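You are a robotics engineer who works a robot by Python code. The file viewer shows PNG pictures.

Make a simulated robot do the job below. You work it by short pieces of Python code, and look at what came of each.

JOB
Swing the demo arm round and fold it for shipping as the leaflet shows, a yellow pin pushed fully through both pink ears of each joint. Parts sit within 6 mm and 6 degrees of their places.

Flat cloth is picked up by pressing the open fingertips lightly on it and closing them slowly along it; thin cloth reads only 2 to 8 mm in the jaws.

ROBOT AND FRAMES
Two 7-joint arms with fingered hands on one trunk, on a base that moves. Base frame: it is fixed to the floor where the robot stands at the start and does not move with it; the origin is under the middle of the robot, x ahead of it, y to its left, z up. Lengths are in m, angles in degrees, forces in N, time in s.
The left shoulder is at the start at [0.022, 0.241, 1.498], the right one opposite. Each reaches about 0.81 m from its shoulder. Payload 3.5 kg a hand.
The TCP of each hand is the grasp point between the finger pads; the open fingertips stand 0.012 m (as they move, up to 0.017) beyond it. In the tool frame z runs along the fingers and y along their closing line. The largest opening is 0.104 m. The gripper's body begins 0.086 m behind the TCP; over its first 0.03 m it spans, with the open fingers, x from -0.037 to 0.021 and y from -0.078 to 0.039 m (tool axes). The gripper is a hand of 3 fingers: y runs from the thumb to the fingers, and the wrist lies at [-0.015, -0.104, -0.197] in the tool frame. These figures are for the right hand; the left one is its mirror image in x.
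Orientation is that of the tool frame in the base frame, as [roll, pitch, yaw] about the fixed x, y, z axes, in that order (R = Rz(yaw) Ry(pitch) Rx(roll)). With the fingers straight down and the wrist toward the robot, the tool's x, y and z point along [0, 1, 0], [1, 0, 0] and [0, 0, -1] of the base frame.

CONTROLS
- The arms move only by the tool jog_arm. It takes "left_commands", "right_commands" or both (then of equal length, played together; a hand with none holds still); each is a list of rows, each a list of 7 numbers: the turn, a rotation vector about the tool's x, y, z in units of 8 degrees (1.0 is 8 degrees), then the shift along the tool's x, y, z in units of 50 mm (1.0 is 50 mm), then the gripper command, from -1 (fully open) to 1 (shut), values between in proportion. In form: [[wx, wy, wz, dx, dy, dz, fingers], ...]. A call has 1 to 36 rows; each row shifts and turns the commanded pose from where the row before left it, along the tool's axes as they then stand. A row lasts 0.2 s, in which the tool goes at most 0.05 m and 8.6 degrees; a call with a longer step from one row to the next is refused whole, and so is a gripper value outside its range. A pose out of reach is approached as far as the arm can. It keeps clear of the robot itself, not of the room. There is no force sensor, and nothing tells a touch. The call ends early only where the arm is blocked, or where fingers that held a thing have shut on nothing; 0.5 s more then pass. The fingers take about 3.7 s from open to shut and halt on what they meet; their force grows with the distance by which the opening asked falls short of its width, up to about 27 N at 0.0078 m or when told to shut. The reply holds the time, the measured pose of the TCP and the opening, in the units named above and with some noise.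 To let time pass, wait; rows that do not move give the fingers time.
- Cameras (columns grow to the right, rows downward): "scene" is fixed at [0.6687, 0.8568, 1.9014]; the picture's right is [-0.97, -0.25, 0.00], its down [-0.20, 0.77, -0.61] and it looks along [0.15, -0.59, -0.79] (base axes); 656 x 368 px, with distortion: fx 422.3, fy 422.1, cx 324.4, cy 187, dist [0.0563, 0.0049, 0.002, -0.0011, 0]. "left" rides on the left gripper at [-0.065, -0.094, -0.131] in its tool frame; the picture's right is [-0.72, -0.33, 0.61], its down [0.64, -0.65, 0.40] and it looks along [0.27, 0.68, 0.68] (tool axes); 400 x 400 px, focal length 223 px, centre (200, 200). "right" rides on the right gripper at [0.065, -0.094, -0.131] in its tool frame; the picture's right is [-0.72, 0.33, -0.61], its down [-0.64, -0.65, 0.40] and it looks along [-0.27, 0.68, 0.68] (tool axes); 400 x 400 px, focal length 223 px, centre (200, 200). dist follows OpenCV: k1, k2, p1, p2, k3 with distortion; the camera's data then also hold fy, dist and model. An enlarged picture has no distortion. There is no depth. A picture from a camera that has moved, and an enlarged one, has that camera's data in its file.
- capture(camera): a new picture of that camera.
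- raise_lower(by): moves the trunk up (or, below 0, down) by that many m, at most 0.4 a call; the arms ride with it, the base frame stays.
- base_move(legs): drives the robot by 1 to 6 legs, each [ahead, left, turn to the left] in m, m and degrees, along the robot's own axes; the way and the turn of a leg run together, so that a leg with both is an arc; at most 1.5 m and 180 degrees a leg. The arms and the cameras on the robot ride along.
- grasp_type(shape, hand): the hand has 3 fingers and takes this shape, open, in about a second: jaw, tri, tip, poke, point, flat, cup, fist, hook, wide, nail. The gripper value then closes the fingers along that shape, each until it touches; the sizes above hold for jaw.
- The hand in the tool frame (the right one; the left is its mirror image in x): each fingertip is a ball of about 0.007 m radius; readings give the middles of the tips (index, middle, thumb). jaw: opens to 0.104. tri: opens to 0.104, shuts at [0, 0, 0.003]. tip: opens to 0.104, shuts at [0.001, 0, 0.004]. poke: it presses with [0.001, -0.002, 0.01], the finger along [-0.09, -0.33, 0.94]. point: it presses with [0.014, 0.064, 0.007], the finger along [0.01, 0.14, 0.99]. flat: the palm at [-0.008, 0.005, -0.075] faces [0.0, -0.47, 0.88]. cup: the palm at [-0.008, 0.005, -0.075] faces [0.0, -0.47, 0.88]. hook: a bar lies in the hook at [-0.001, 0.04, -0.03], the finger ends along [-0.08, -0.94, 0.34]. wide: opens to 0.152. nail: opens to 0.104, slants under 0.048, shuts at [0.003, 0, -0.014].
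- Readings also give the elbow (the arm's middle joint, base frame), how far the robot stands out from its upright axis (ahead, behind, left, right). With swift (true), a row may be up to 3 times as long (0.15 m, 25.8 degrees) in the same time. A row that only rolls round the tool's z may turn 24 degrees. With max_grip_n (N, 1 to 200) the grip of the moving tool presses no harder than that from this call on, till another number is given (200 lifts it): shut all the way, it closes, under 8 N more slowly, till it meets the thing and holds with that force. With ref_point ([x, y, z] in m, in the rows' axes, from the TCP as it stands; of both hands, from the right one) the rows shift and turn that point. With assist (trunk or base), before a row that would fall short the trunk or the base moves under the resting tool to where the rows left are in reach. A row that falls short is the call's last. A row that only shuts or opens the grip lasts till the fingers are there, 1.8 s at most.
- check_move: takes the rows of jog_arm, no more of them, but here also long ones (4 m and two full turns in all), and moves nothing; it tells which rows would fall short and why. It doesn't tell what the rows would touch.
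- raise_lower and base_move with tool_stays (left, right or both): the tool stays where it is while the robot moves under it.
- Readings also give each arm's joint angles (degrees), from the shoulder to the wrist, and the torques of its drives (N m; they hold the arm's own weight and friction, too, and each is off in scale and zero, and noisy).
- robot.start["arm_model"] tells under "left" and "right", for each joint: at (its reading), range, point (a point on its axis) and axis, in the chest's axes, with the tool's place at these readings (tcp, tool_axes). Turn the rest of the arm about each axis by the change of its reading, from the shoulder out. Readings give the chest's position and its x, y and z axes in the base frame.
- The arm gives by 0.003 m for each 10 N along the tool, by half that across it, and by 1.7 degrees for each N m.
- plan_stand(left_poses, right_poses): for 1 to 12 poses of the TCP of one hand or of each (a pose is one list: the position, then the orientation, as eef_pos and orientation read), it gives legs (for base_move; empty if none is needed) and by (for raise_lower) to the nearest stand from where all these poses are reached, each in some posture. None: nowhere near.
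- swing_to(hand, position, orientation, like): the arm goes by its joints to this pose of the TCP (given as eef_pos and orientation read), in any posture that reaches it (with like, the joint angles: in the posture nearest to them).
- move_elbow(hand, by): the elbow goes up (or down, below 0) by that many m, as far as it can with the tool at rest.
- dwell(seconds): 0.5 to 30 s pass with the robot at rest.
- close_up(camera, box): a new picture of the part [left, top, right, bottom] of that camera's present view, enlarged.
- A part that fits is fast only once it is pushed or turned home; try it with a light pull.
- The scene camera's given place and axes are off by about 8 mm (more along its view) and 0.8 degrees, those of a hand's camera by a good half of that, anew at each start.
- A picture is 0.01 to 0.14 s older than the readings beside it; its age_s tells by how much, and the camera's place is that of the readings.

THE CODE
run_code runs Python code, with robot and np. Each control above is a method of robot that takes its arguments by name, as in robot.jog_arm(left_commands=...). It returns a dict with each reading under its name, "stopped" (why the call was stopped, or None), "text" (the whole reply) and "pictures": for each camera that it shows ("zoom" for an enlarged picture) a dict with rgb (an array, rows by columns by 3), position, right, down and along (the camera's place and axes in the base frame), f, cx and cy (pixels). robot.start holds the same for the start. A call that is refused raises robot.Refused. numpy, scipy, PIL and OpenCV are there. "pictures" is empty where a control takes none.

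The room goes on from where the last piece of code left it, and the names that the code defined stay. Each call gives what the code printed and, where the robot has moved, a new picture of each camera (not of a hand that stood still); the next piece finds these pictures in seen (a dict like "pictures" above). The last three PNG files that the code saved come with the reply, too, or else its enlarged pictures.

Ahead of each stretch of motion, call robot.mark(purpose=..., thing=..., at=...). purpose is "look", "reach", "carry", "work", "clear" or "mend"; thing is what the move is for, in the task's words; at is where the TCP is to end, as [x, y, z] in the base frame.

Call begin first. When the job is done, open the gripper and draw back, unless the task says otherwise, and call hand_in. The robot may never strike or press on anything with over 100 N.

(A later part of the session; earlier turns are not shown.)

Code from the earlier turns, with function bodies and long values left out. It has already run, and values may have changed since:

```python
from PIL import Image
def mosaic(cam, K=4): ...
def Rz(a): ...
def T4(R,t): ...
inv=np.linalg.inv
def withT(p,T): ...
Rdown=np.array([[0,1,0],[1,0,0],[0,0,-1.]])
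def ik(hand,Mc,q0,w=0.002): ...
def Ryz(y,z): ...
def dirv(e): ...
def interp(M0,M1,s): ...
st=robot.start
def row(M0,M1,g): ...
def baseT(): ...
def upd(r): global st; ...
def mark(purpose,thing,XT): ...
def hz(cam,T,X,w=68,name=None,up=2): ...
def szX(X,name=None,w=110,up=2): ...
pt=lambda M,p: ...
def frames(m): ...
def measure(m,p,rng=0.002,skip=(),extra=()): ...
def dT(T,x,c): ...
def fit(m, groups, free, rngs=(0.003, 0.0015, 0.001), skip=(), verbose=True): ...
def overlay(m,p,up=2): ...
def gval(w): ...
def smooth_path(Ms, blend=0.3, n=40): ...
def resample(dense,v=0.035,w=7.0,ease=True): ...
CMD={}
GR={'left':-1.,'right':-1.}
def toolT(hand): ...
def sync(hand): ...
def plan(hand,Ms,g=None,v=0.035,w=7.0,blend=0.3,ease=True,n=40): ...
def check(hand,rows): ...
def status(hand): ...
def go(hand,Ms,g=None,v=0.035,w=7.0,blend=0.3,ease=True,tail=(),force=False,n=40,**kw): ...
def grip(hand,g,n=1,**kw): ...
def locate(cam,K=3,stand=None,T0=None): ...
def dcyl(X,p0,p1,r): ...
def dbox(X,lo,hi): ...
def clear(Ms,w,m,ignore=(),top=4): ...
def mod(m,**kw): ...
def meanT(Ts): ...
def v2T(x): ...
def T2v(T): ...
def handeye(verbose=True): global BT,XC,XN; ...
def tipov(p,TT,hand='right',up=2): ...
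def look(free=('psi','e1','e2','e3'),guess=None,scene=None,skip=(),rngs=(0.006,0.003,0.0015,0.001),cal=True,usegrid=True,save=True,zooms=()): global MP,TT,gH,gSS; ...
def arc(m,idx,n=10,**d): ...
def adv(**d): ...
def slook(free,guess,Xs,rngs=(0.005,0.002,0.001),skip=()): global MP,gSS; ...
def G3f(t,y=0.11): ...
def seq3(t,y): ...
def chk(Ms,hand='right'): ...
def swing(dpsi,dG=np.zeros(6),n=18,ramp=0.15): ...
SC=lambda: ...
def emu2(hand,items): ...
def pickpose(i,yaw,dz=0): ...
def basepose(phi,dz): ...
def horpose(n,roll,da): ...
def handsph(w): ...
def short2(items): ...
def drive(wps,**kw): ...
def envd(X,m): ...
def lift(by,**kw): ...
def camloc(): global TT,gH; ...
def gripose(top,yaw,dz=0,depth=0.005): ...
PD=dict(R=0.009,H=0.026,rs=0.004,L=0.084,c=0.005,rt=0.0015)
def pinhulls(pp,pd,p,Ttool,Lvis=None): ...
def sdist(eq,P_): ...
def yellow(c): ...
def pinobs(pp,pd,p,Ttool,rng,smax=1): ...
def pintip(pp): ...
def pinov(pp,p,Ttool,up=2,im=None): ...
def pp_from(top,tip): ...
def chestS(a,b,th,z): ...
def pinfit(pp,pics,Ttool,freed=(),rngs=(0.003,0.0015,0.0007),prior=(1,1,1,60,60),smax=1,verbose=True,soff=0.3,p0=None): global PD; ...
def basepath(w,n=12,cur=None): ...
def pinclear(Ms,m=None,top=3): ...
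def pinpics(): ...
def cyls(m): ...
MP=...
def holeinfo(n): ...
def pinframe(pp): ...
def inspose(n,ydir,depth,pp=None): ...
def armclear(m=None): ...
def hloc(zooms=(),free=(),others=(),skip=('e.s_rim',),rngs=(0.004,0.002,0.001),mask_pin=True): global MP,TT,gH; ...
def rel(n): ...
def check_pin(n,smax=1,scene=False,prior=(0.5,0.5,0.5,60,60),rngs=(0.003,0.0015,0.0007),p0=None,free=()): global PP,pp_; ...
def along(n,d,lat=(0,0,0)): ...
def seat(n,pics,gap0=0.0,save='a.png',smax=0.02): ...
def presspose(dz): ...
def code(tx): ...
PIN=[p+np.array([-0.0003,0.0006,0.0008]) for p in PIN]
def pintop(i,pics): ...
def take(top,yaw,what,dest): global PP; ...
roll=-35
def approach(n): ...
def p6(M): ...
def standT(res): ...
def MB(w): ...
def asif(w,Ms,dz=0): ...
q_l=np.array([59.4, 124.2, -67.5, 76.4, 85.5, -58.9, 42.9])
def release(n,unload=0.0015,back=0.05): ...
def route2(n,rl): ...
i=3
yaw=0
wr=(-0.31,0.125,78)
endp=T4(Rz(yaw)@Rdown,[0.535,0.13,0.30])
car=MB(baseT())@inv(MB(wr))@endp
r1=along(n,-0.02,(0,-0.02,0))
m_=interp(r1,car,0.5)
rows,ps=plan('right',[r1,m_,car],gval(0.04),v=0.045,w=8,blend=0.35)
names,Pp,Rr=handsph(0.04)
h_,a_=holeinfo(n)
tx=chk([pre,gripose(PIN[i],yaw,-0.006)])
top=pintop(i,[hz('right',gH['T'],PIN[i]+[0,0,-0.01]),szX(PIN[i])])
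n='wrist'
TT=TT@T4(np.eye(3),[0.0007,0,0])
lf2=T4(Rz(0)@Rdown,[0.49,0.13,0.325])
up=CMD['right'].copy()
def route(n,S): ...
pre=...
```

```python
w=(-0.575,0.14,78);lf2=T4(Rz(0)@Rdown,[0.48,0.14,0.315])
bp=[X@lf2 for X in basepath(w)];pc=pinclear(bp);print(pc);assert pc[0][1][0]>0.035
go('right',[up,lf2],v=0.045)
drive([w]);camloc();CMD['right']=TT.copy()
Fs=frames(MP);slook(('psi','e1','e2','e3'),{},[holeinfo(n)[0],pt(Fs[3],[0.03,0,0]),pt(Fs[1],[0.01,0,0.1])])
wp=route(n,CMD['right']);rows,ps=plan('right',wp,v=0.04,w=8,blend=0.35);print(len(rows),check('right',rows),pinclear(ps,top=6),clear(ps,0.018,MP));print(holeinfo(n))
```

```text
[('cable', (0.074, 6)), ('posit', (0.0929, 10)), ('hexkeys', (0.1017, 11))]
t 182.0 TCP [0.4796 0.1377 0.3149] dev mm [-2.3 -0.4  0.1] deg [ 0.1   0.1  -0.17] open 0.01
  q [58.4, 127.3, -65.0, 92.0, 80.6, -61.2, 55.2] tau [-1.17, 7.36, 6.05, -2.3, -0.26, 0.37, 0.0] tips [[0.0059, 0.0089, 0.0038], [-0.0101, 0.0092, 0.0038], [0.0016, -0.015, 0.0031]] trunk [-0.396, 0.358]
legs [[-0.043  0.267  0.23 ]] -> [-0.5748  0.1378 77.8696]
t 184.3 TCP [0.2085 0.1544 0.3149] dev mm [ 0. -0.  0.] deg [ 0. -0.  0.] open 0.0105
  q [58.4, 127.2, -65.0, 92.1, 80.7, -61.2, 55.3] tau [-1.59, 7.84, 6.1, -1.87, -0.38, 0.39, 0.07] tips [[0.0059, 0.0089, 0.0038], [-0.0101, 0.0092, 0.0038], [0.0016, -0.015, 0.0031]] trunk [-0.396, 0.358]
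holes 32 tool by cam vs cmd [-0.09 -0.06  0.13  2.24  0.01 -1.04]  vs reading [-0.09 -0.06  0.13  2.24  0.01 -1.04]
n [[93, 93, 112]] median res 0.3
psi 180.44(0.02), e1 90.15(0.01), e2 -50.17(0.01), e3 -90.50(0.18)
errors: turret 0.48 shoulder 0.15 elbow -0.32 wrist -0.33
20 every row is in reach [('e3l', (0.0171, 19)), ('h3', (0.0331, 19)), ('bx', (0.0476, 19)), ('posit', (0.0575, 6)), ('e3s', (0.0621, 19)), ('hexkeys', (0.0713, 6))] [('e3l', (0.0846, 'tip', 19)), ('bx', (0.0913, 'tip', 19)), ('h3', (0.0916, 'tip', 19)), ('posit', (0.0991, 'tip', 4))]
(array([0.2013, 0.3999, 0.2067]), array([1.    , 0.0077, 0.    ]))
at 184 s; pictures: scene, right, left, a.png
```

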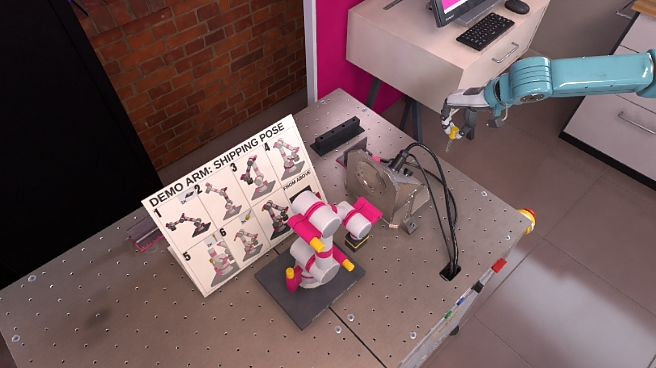

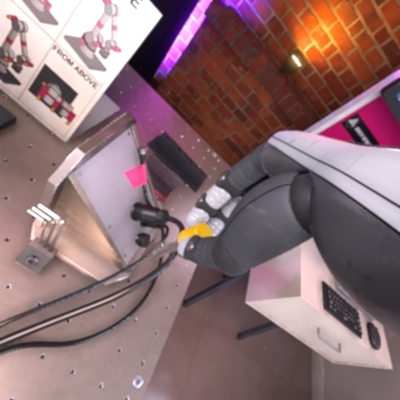

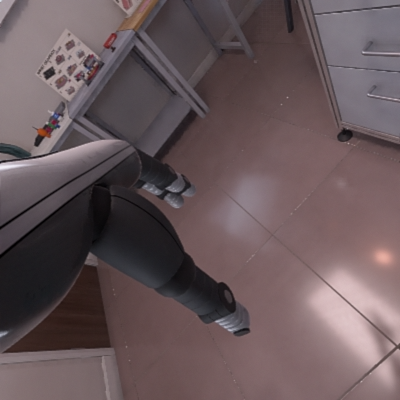

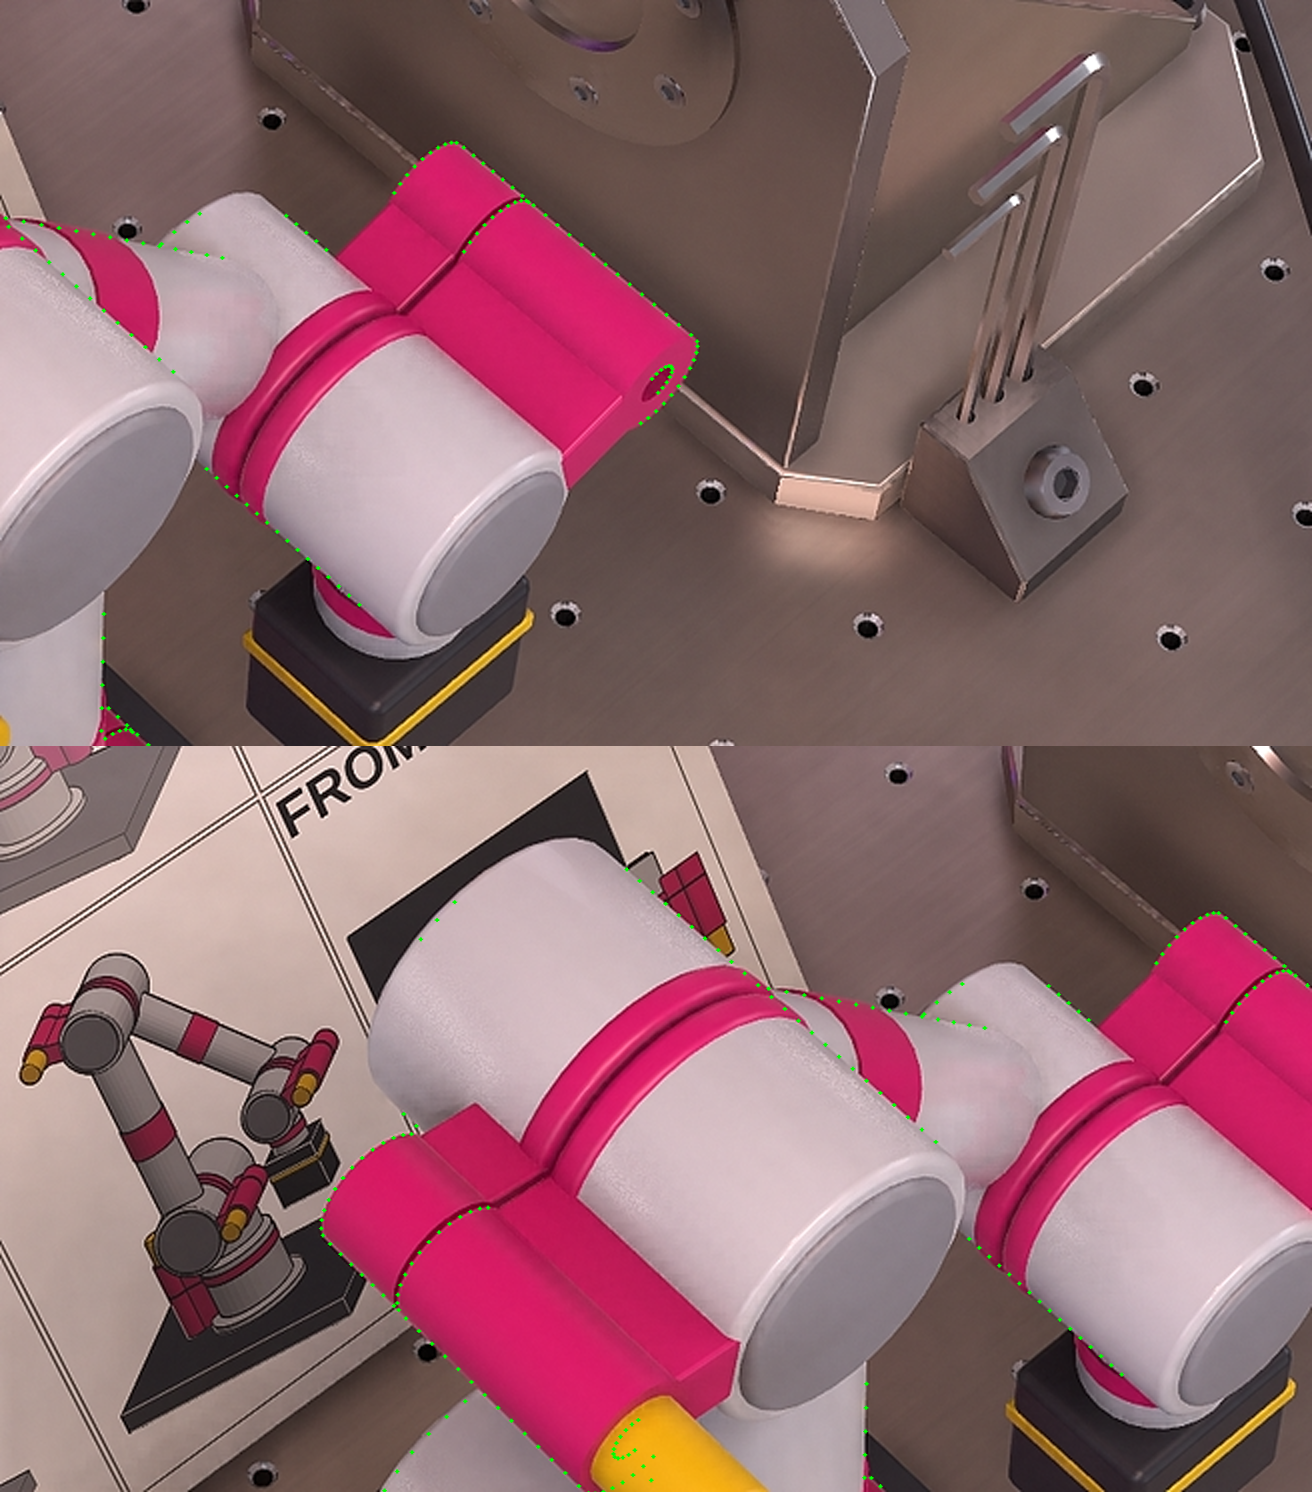

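```python
approach(n)
```

```text
[('e3l', (0.0171, 19)), ('h3', (0.0331, 19)), ('bx', (0.0476, 19))] [('e3l', (0.0846, 'tip', 19)), ('bx', (0.0913, 'tip', 19)), ('h3', (0.0916, 'tip', 19)), ('posit', (0.0991, 'tip', 4))] every row is in reach
t 188.6 TCP [0.1058 0.3969 0.2029] dev mm [ 1.8 -1.6  0.5] deg [-0.06 -0.14 -0.02] open 0.0097
  q [1.7, 90.4, -31.6, 119.8, -5.4, -74.5, -4.6] tau [4.79, 11.02, 5.42, 0.63, -0.7, -0.34, 0.01] tips [[0.0059, 0.0089, 0.0038], [-0.0101, 0.0092, 0.0038], [0.0016, -0.015, 0.0031]] trunk [-0.396, 0.358]
elbow [-0.03   0.091  0.409] wrist [-0.096  0.323  0.266] [(0.216, 'cable2'), (0.222, 'table'), (0.244, 'hexkeys')]
n [[160, 66]] median res 0.6

holes 26 tool by cam vs cmd [-0.22 -0.14  0.05  2.36 -0.79  1.04]  vs reading [-0.16 -0.01  0.07  0.55  0.79  0.51]
pin n [67, 65, 146] res 0.61 top mm [-2.17 -2.31 -6.21] tilt deg [0.88 2.5 ] tip mm [-0.91  1.25 75.6 ] sd tip [0.12 0.14 0.21] off [-0.15 -0.67]
depth mm -19.5 lateral mm [ 0.01 -1.76 -1.44] tilt deg [-0.01  0.49  0.23]
at 189 s; pictures: scene, right, a.png, b.png
```

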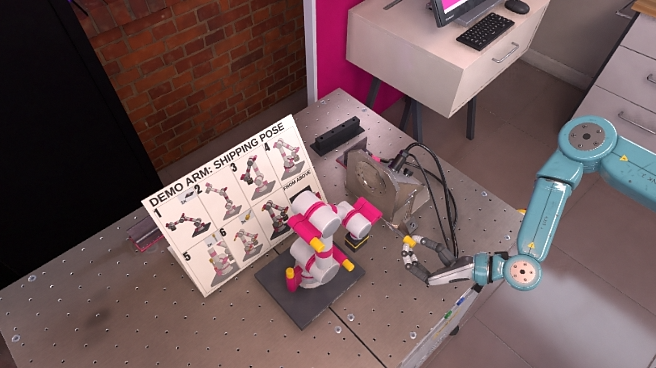

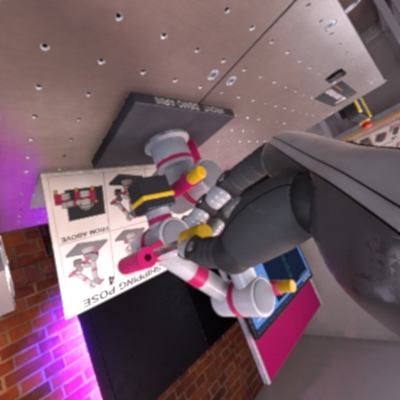

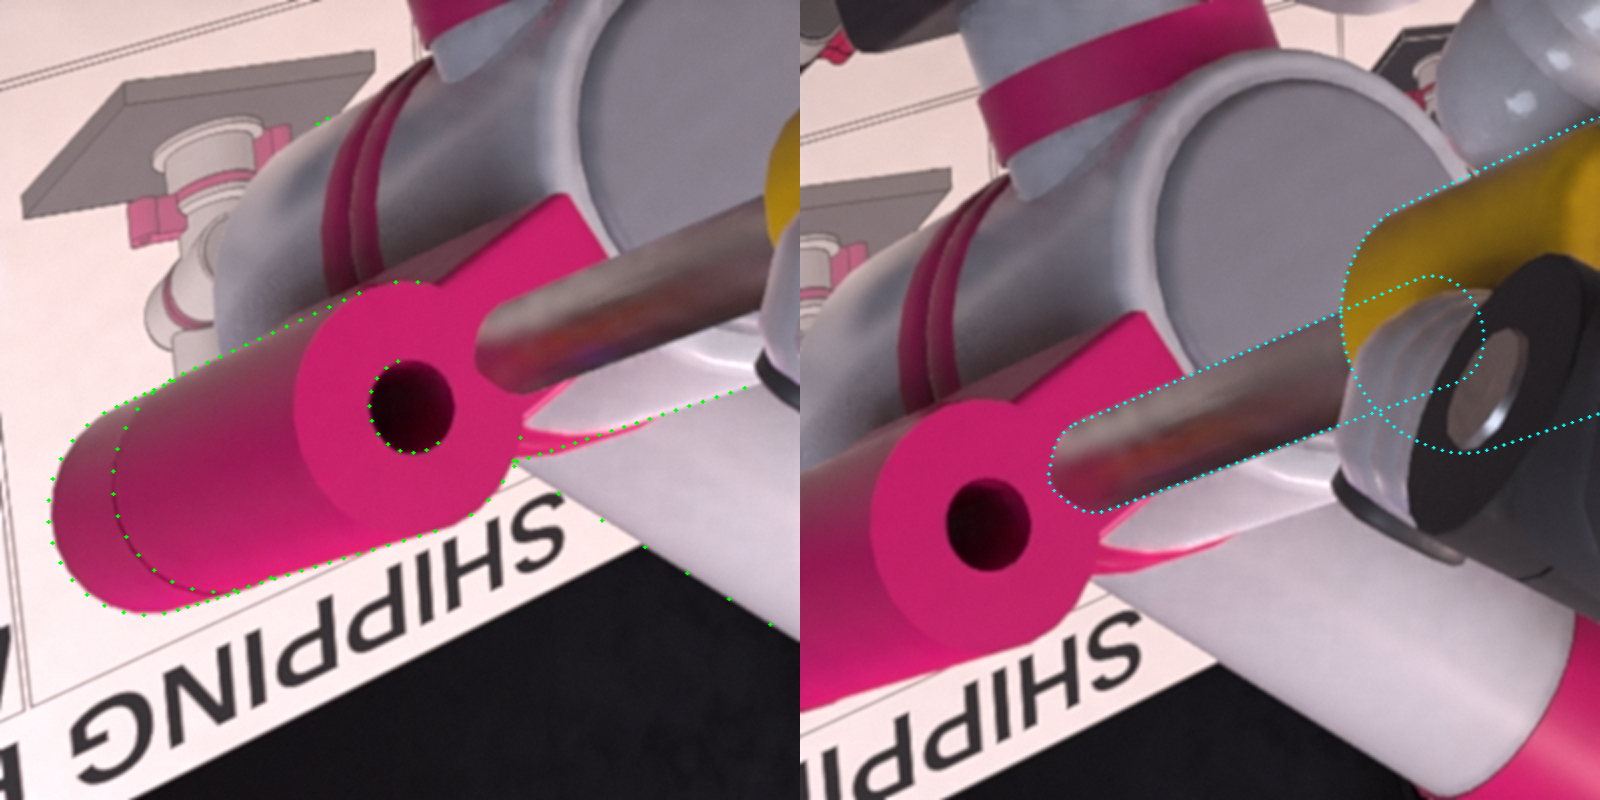

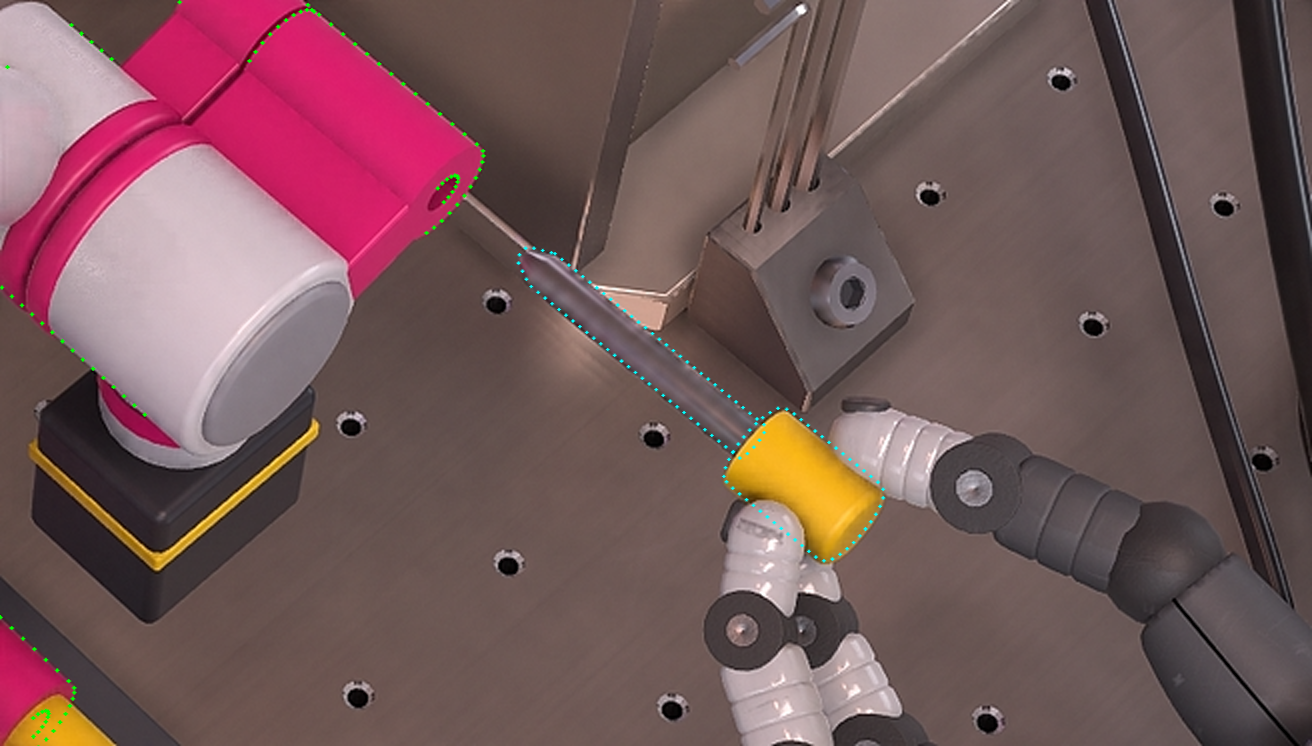

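```python
CMD['right']=TT.copy()
mark('work','yellow pin (wrist joint)',inspose(n,dirv(roll),0.058))
sh=T4(np.eye(3),[0,-0.0004,0])
go('right',[sh@inspose(n,dirv(roll),-0.008),sh@inspose(n,dirv(roll),-0.001)],v=0.006)
check_pin(n,scene=True)
```

```text
t 190.1 TCP [0.1239 0.3989 0.2053] dev mm [-1.  -1.3 -0.8] deg [0.35 0.   0.05] open 0.0097
  q [2.1, 91.0, -31.2, 116.5, -4.3, -71.3, -4.6] tau [4.76, 11.36, 5.37, 0.07, -0.7, -0.36, 0.0] tips [[0.0059, 0.0089, 0.0038], [-0.0101, 0.0092, 0.0038], [0.0016, -0.015, 0.0031]] trunk [-0.396, 0.358]
n [[147, 61]] median res 0.65

holes 25 tool by cam vs cmd [ 0.09 -0.12  0.1  -0.05 -0.26 -0.53]  vs reading [-0.26 -0.12  0.05  0.93  1.08  0.27]
pin n [66, 65, 137] res 0.72 top mm [-2.03 -2.29 -6.42] tilt deg [0.79 2.36] tip mm [-0.89  1.08 75.4 ] sd tip [0.11 0.13 0.2 ] off [-0.04 -0.86]
depth mm -1.8 lateral mm [ 0.01 -0.73  0.45] tilt deg [-0.   -0.07  0.3 ]
at 190 s; pictures: scene, right, a.png, b.png
```

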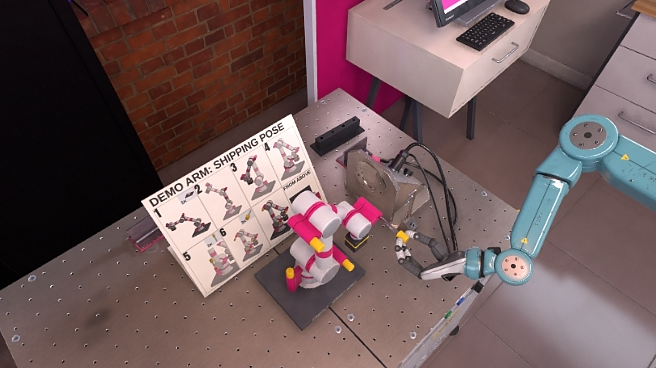

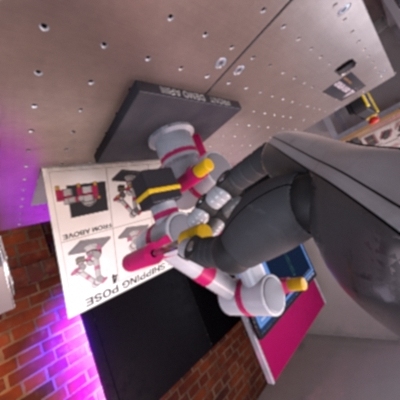

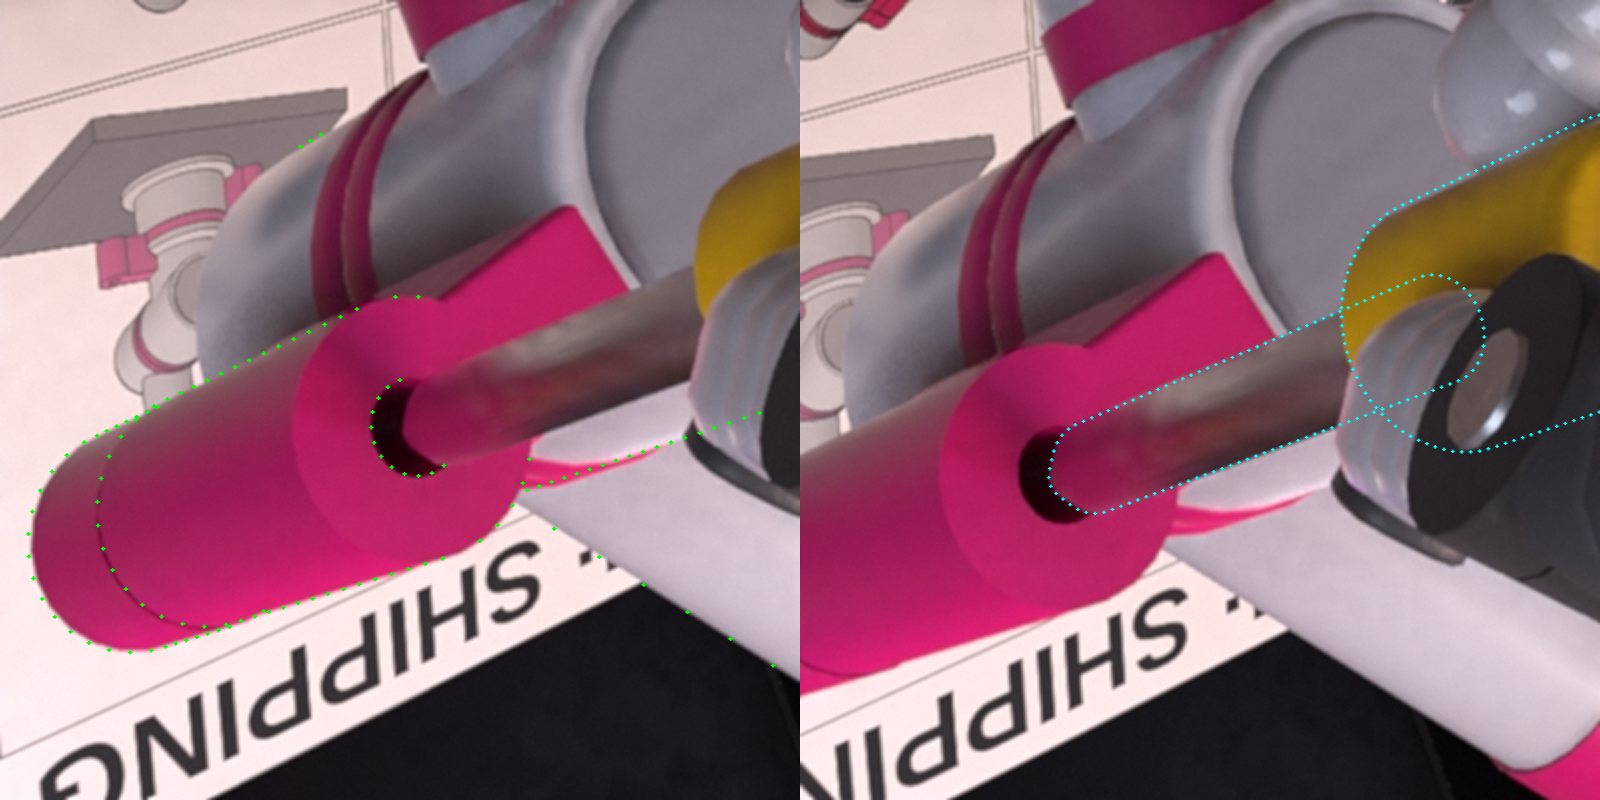

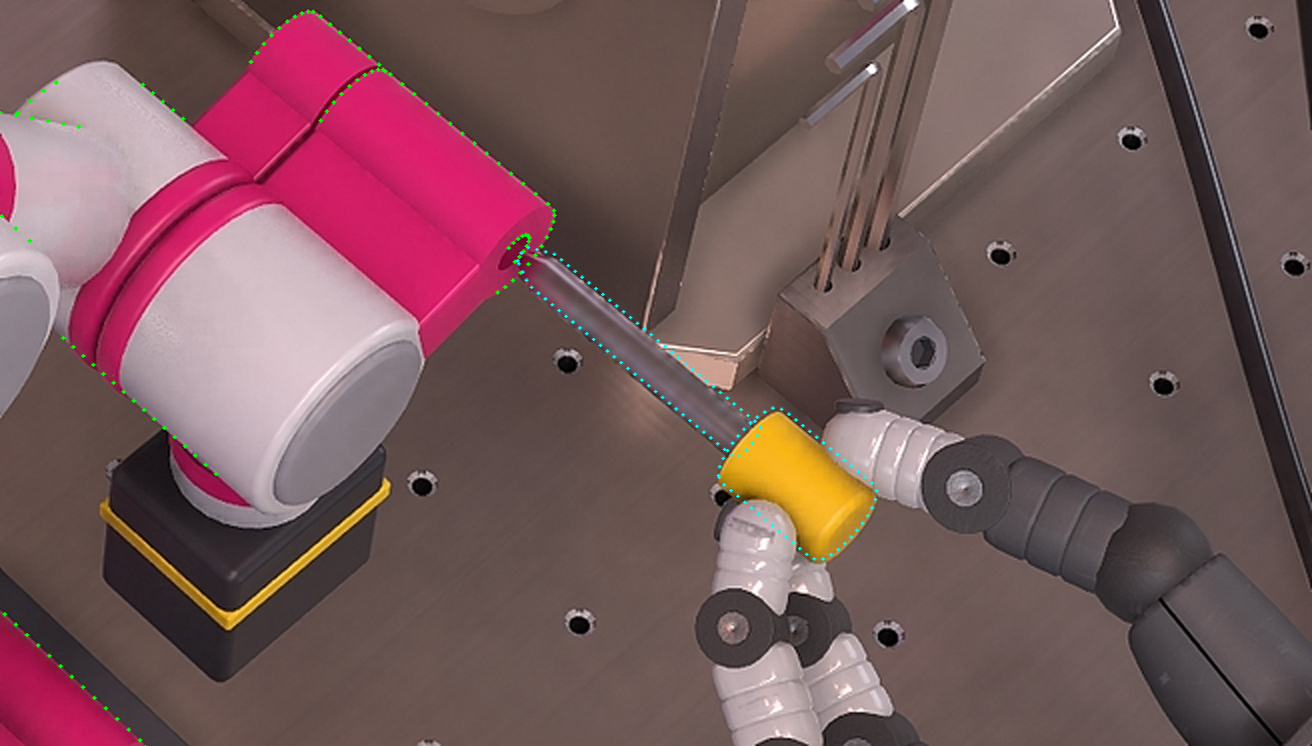

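```python
lat=(0,0.0003,-0.0001)
go('right',[along(n,0.003,lat),along(n,0.030,lat)],v=0.005)
slook(('psi','e2','e3'),{},[holeinfo(n)[0],pt(Fs[3],[0.03,0,0])])
check_pin(n,smax=0.048,scene=True,free=('e3',))
```

```text
t 192.2 TCP [0.1531 0.4006 0.2047] dev mm [-1.3 -0.1 -1.6] deg [0.45 0.01 0.15] open 0.0104
  q [2.3, 91.8, -31.1, 110.7, -3.8, -65.2, -4.1] tau [5.13, 11.85, 5.43, 0.0, -0.74, -0.26, 0.0] tips [[0.0063, 0.0109, 0.0032], [-0.0111, 0.0086, 0.0036], [0.0016, -0.015, 0.0031]] trunk [-0.396, 0.358]
n [[88, 96]] median res 0.27
psi 180.45(0.02), e2 -50.19(0.01), e3 -90.55(0.19)
errors: turret 0.50 shoulder 0.15 elbow -0.34 wrist -0.36
n [[125, 53]] median res 0.49
e3 -90.42(0.07)
holes 24 tool by cam vs cmd [ 0.16 -0.06  0.08 -0.98  0.69 -0.57]  vs reading [-0.29 -0.07 -0.07  0.29  0.81  1.05]
pin n [23, 35, 98] res 0.65 top mm [-1.99 -2.08 -6.53] tilt deg [1.35 1.69] tip mm [-0.05  0.33 75.3 ] sd tip [0.35 0.27 0.19] off [-0.08 -0.65]
depth mm 28.1 lateral mm [ 0.   -0.37  0.25] tilt deg [-0.   -1.04  0.21]
at 192 s; pictures: scene, right, a.png, b.png
```

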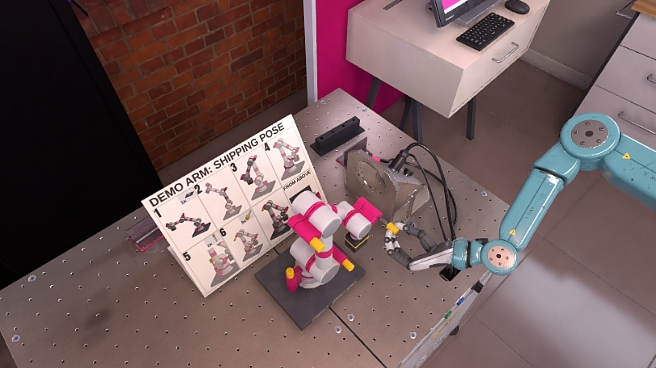

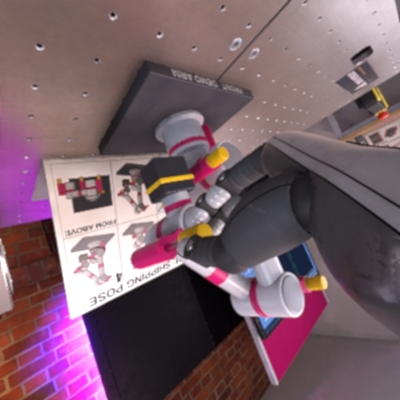

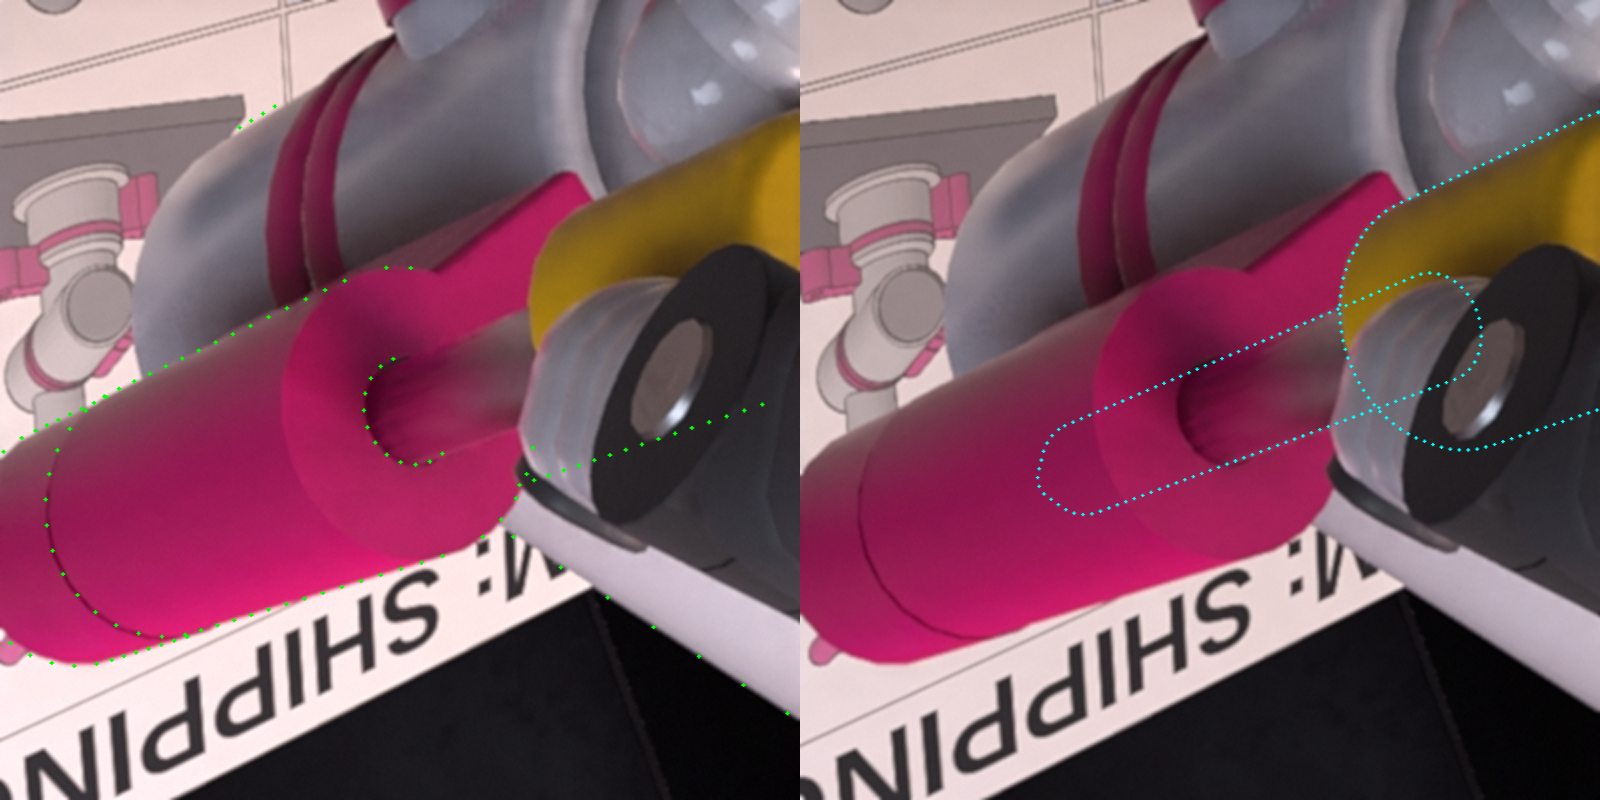

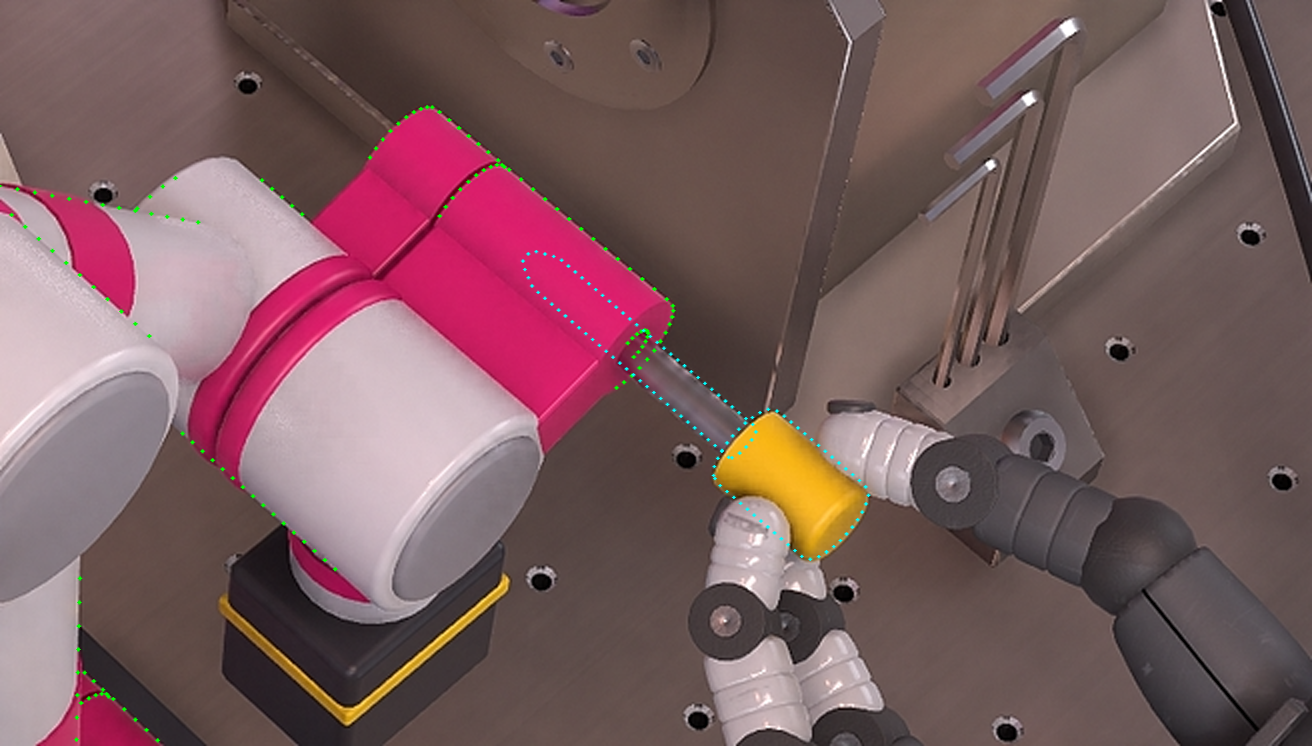

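```python
lat=(0,-0.0007,0.0)
go('right',[along(n,0.005,lat),along(n,0.0585-0.0281+0.0028,lat)],v=0.005)
slook(('psi','e2','e3'),{},[holeinfo(n)[0],pt(Fs[3],[0.03,0,0])])
check_pin(n,smax=0.024,prior=(0.5,0.5,2,10,10),scene=True)
seat(n,[withT(gH['pics'][1],gH['T']), szX(holeinfo(n)[0])],save=None)
```

```text
t 194.5 TCP [0.1843 0.3996 0.202 ] dev mm [ 1.2  0.9 -3.7] deg [0.23 0.07 0.14] open 0.0101
  q [2.3, 92.2, -31.3, 104.3, -3.8, -58.5, -3.3] tau [5.45, 12.79, 5.9, -1.42, -0.7, -0.57, -0.06] tips [[0.0062, 0.0091, 0.0033], [-0.0111, 0.0086, 0.0035], [0.0016, -0.0154, 0.0019]] trunk [-0.396, 0.358]
n [[75, 98]] median res 0.27
psi 180.92(0.02), e2 -50.24(0.01), e3 -90.38(0.24)
errors: turret 0.97 shoulder 0.15 elbow -0.38 wrist -0.14
n [[112, 28]] median res 0.81

holes 19 tool by cam vs cmd [ 0.08 -0.06  0.09  0.26  0.48 -2.31]  vs reading [-0.16 -0.13 -0.05 -0.99 -0.38  1.39]
pin n [8, 17, 71] res 0.64 top mm [-2.43 -2.11 -6.84] tilt deg [0.9  1.83] tip mm [-1.15  0.51 74.99] sd tip [0.57 0.5  0.21] off [-0.03 -0.42]
depth mm 58.0 lateral mm [ 0.02 -1.02  0.08] tilt deg [ 0.01 -1.06  0.46]
wrist gap under head mm -0.75 lateral [0.27 0.  ]
at 195 s; pictures: scene, right, a.png, b.png
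```

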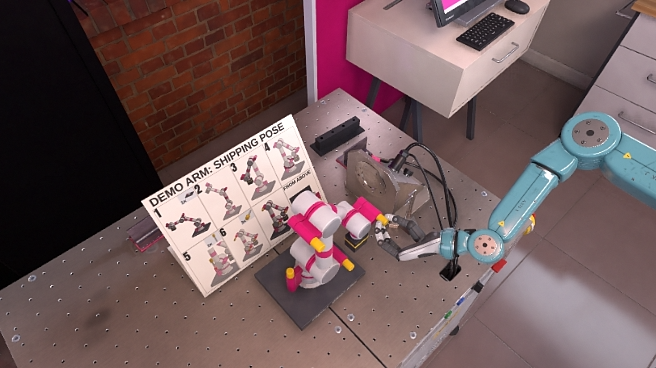

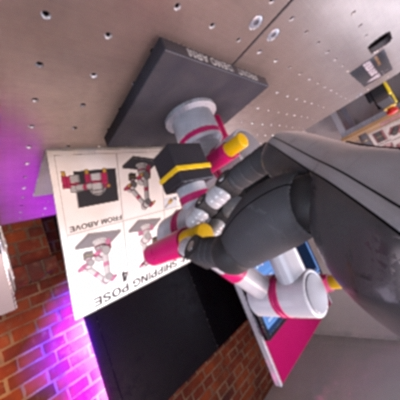

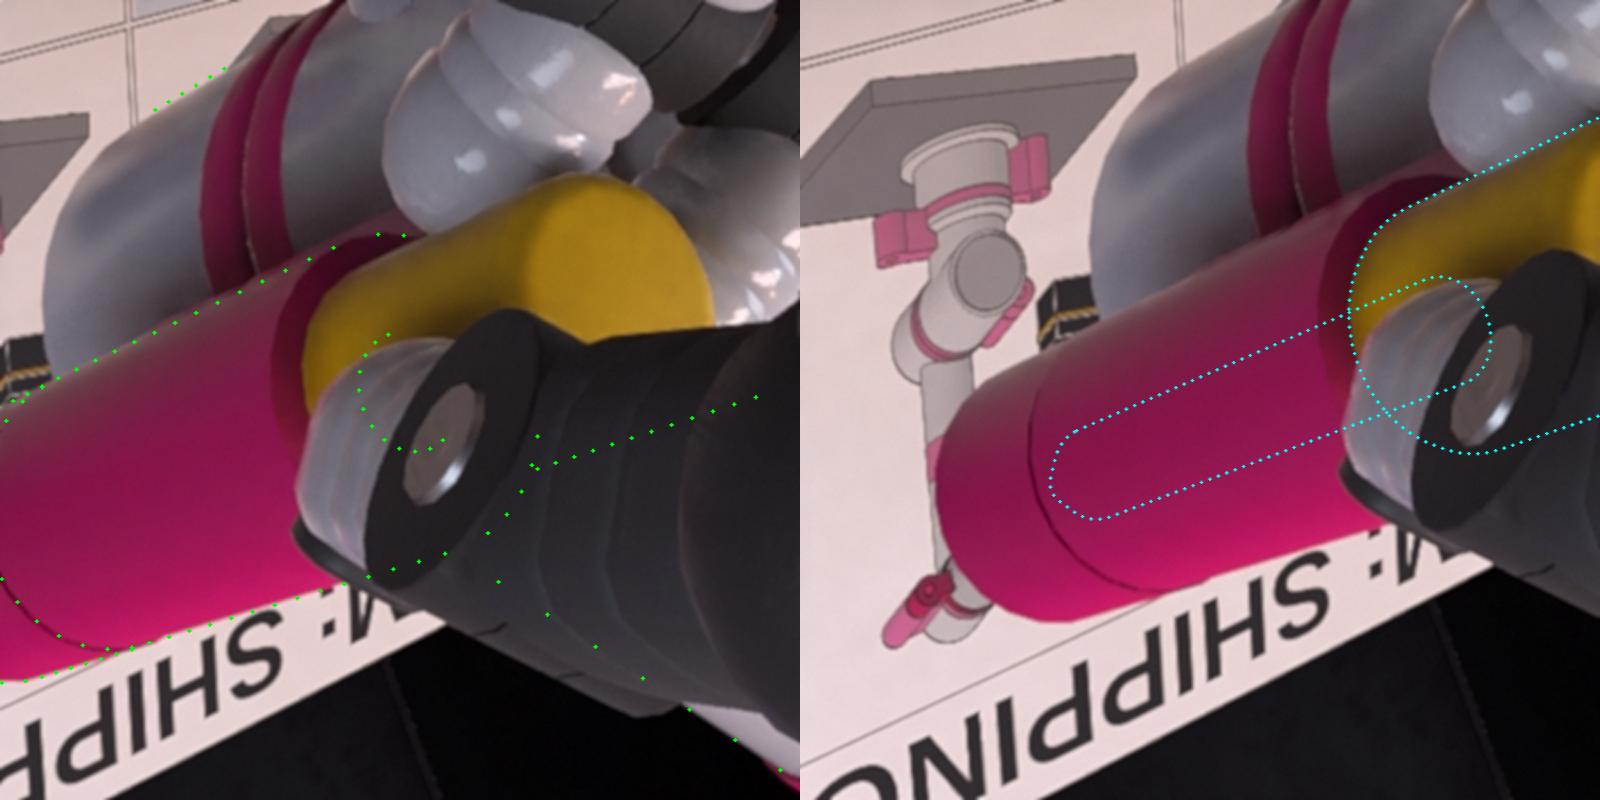

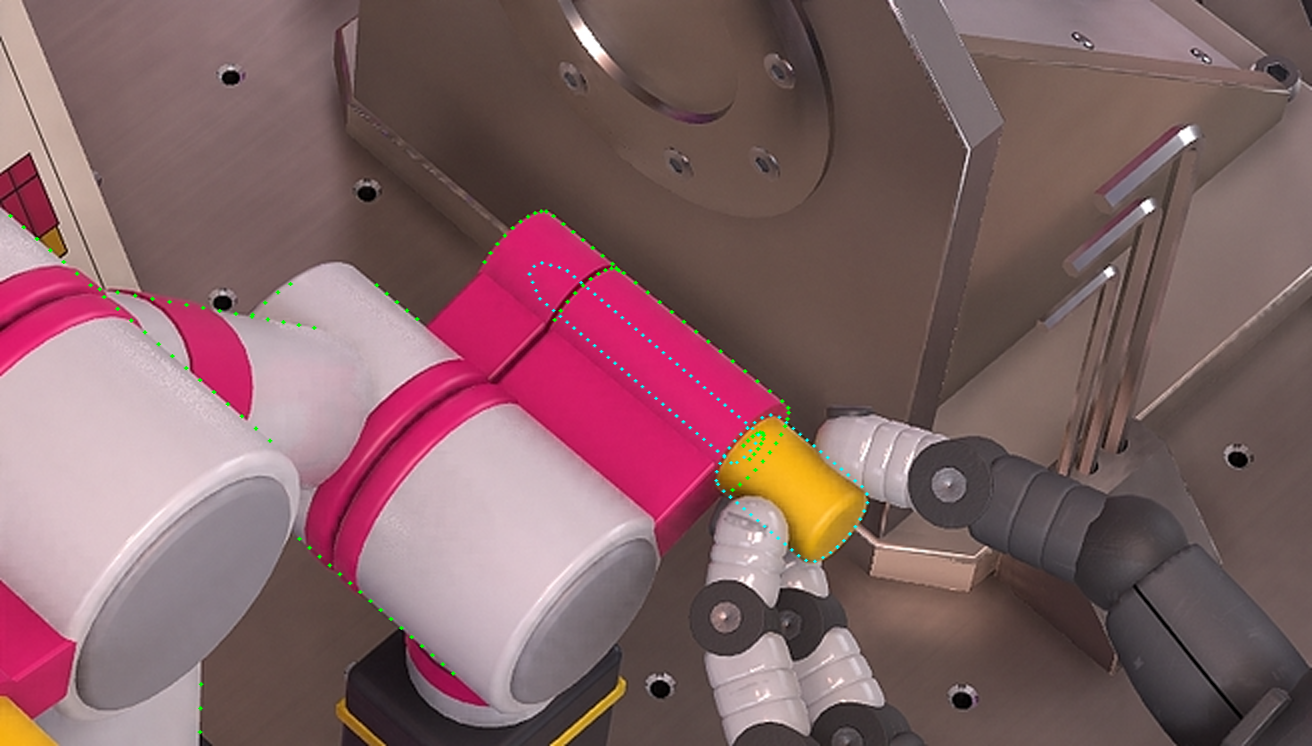

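```python
fin=along(n,-0.13,(0,0,0.04))
mark('clear','yellow pin (wrist joint)',fin)
M0=CMD['right'].copy();M1=along(n,-0.002);g=gval(0.034)
tx=chk([M1,along(n,-0.05),fin]);print(tx);assert 'every row' in tx
r=upd(robot.jog_arm(right_commands=[row(M0,M1,g),[0,0,0,0,0,0,g]]));CMD['right']=M1;GR['right']=g;status('right')
if st['right_gripper_width']<0.026: grip('right',g)
assert st['right_gripper_width']>0.026
go('right',[along(n,-0.045),fin],[g,gval(0.075)],v=0.022)
armclear()
look(cal=False,save=False)
ims=[]
for k in ('base','shoulder','elbow','wrist'):
    h_=holeinfo(k)[0];pz=szX(h_);pics=[pz]
    if k!='base': pics=[hz('right',gH['T'],h_)]+pics
    seat(k,pics,gap0=-0.001,save=None);seat(k,[pz],gap0=-0.001,save=None)
    ims.append(pz['rgb'])
Image.fromarray(np.vstack([np.hstack([ims[0][:370],ims[1][:370]]),np.hstack([ims[2][:370],ims[3][:370]])]).astype(np.uint8)).save('a.png')
Image.fromarray(mosaic('scene',3)['rgb'].astype(np.uint8)).save('b.png')
```

```text
every row is in reach
t 195.4 TCP [0.1843 0.4003 0.2038] dev mm [-0.6  0.5 -1.7] deg [ 0.37 -0.05  0.15] open 0.0191
  q [2.3, 92.2, -31.2, 104.6, -3.8, -58.8, -3.4] tau [5.02, 11.95, 5.51, -0.18, -0.67, -0.48, -0.01] tips [[0.0061, 0.0155, 0.0041], [-0.0117, 0.0156, 0.0033], [0.0011, -0.0198, 0.0041]] trunk [-0.396, 0.358]
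t 195.9 TCP [0.1844 0.4003 0.2038] dev mm [-0.7  0.6 -1.6] deg [ 0.37 -0.06 -0.05] open 0.0338
  q [2.3, 92.2, -31.2, 104.6, -3.8, -58.8, -3.5] tau [5.65, 11.42, 5.65, -0.38, -0.6, -0.43, -0.03] tips [[0.006, 0.0232, 0.0035], [-0.0113, 0.024, 0.0042], [0.0005, -0.0245, 0.0029]] trunk [-0.396, 0.358]
t 198.2 TCP [0.0564 0.3961 0.2438] dev mm [ 0.6 -1.2 -1.5] deg [0.43 0.07 0.14] open 0.0746
  q [5.2, 90.7, -28.2, 131.4, 0.1, -86.0, -10.4] tau [4.72, 9.24, 5.11, 0.53, -0.82, -0.22, -0.03] tips [[0.0056, 0.0439, 0.0037], [-0.011, 0.045, 0.0031], [-0.0009, -0.0447, 0.0033]] trunk [-0.396, 0.358]
elbow [-0.03   0.093  0.413] wrist [-0.145  0.325  0.309] [(0.27, 'cable'), (0.273, 'cable2'), (0.278, 'table')]
holes 33
n [[113, 97, 98], [156]] median res 0.41
psi 180.92(0.02), e1 90.13(0.01), e2 -50.27(0.01), e3 -90.63(0.11)
tool by cam vs cmd [ 0.16 -0.08  0.2  -0.11 -0.4  -0.71]  vs reading [-0.28 -0.14  0.05 -0.71  0.8   0.81]
errors: turret 0.96 shoulder 0.13 elbow -0.40 wrist -0.36
base gap under head mm -0.45 lateral [-0.    0.06]
base gap under head mm -0.45 lateral [-0.    0.06]
shoulder gap under head mm -1.10 lateral [-0.1   0.12]
shoulder gap under head mm -0.69 lateral [0.06 0.08]
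elbow gap under head mm -0.69 lateral [0.05 0.05]
elbow gap under head mm -0.69 lateral [0.05 0.05]
wrist gap under head mm -0.64 lateral [ 0.23 -0.09]
wrist gap under head mm -0.60 lateral [0.09 0.1 ]
at 198 s; pictures: scene, right, a.png, b.png
```

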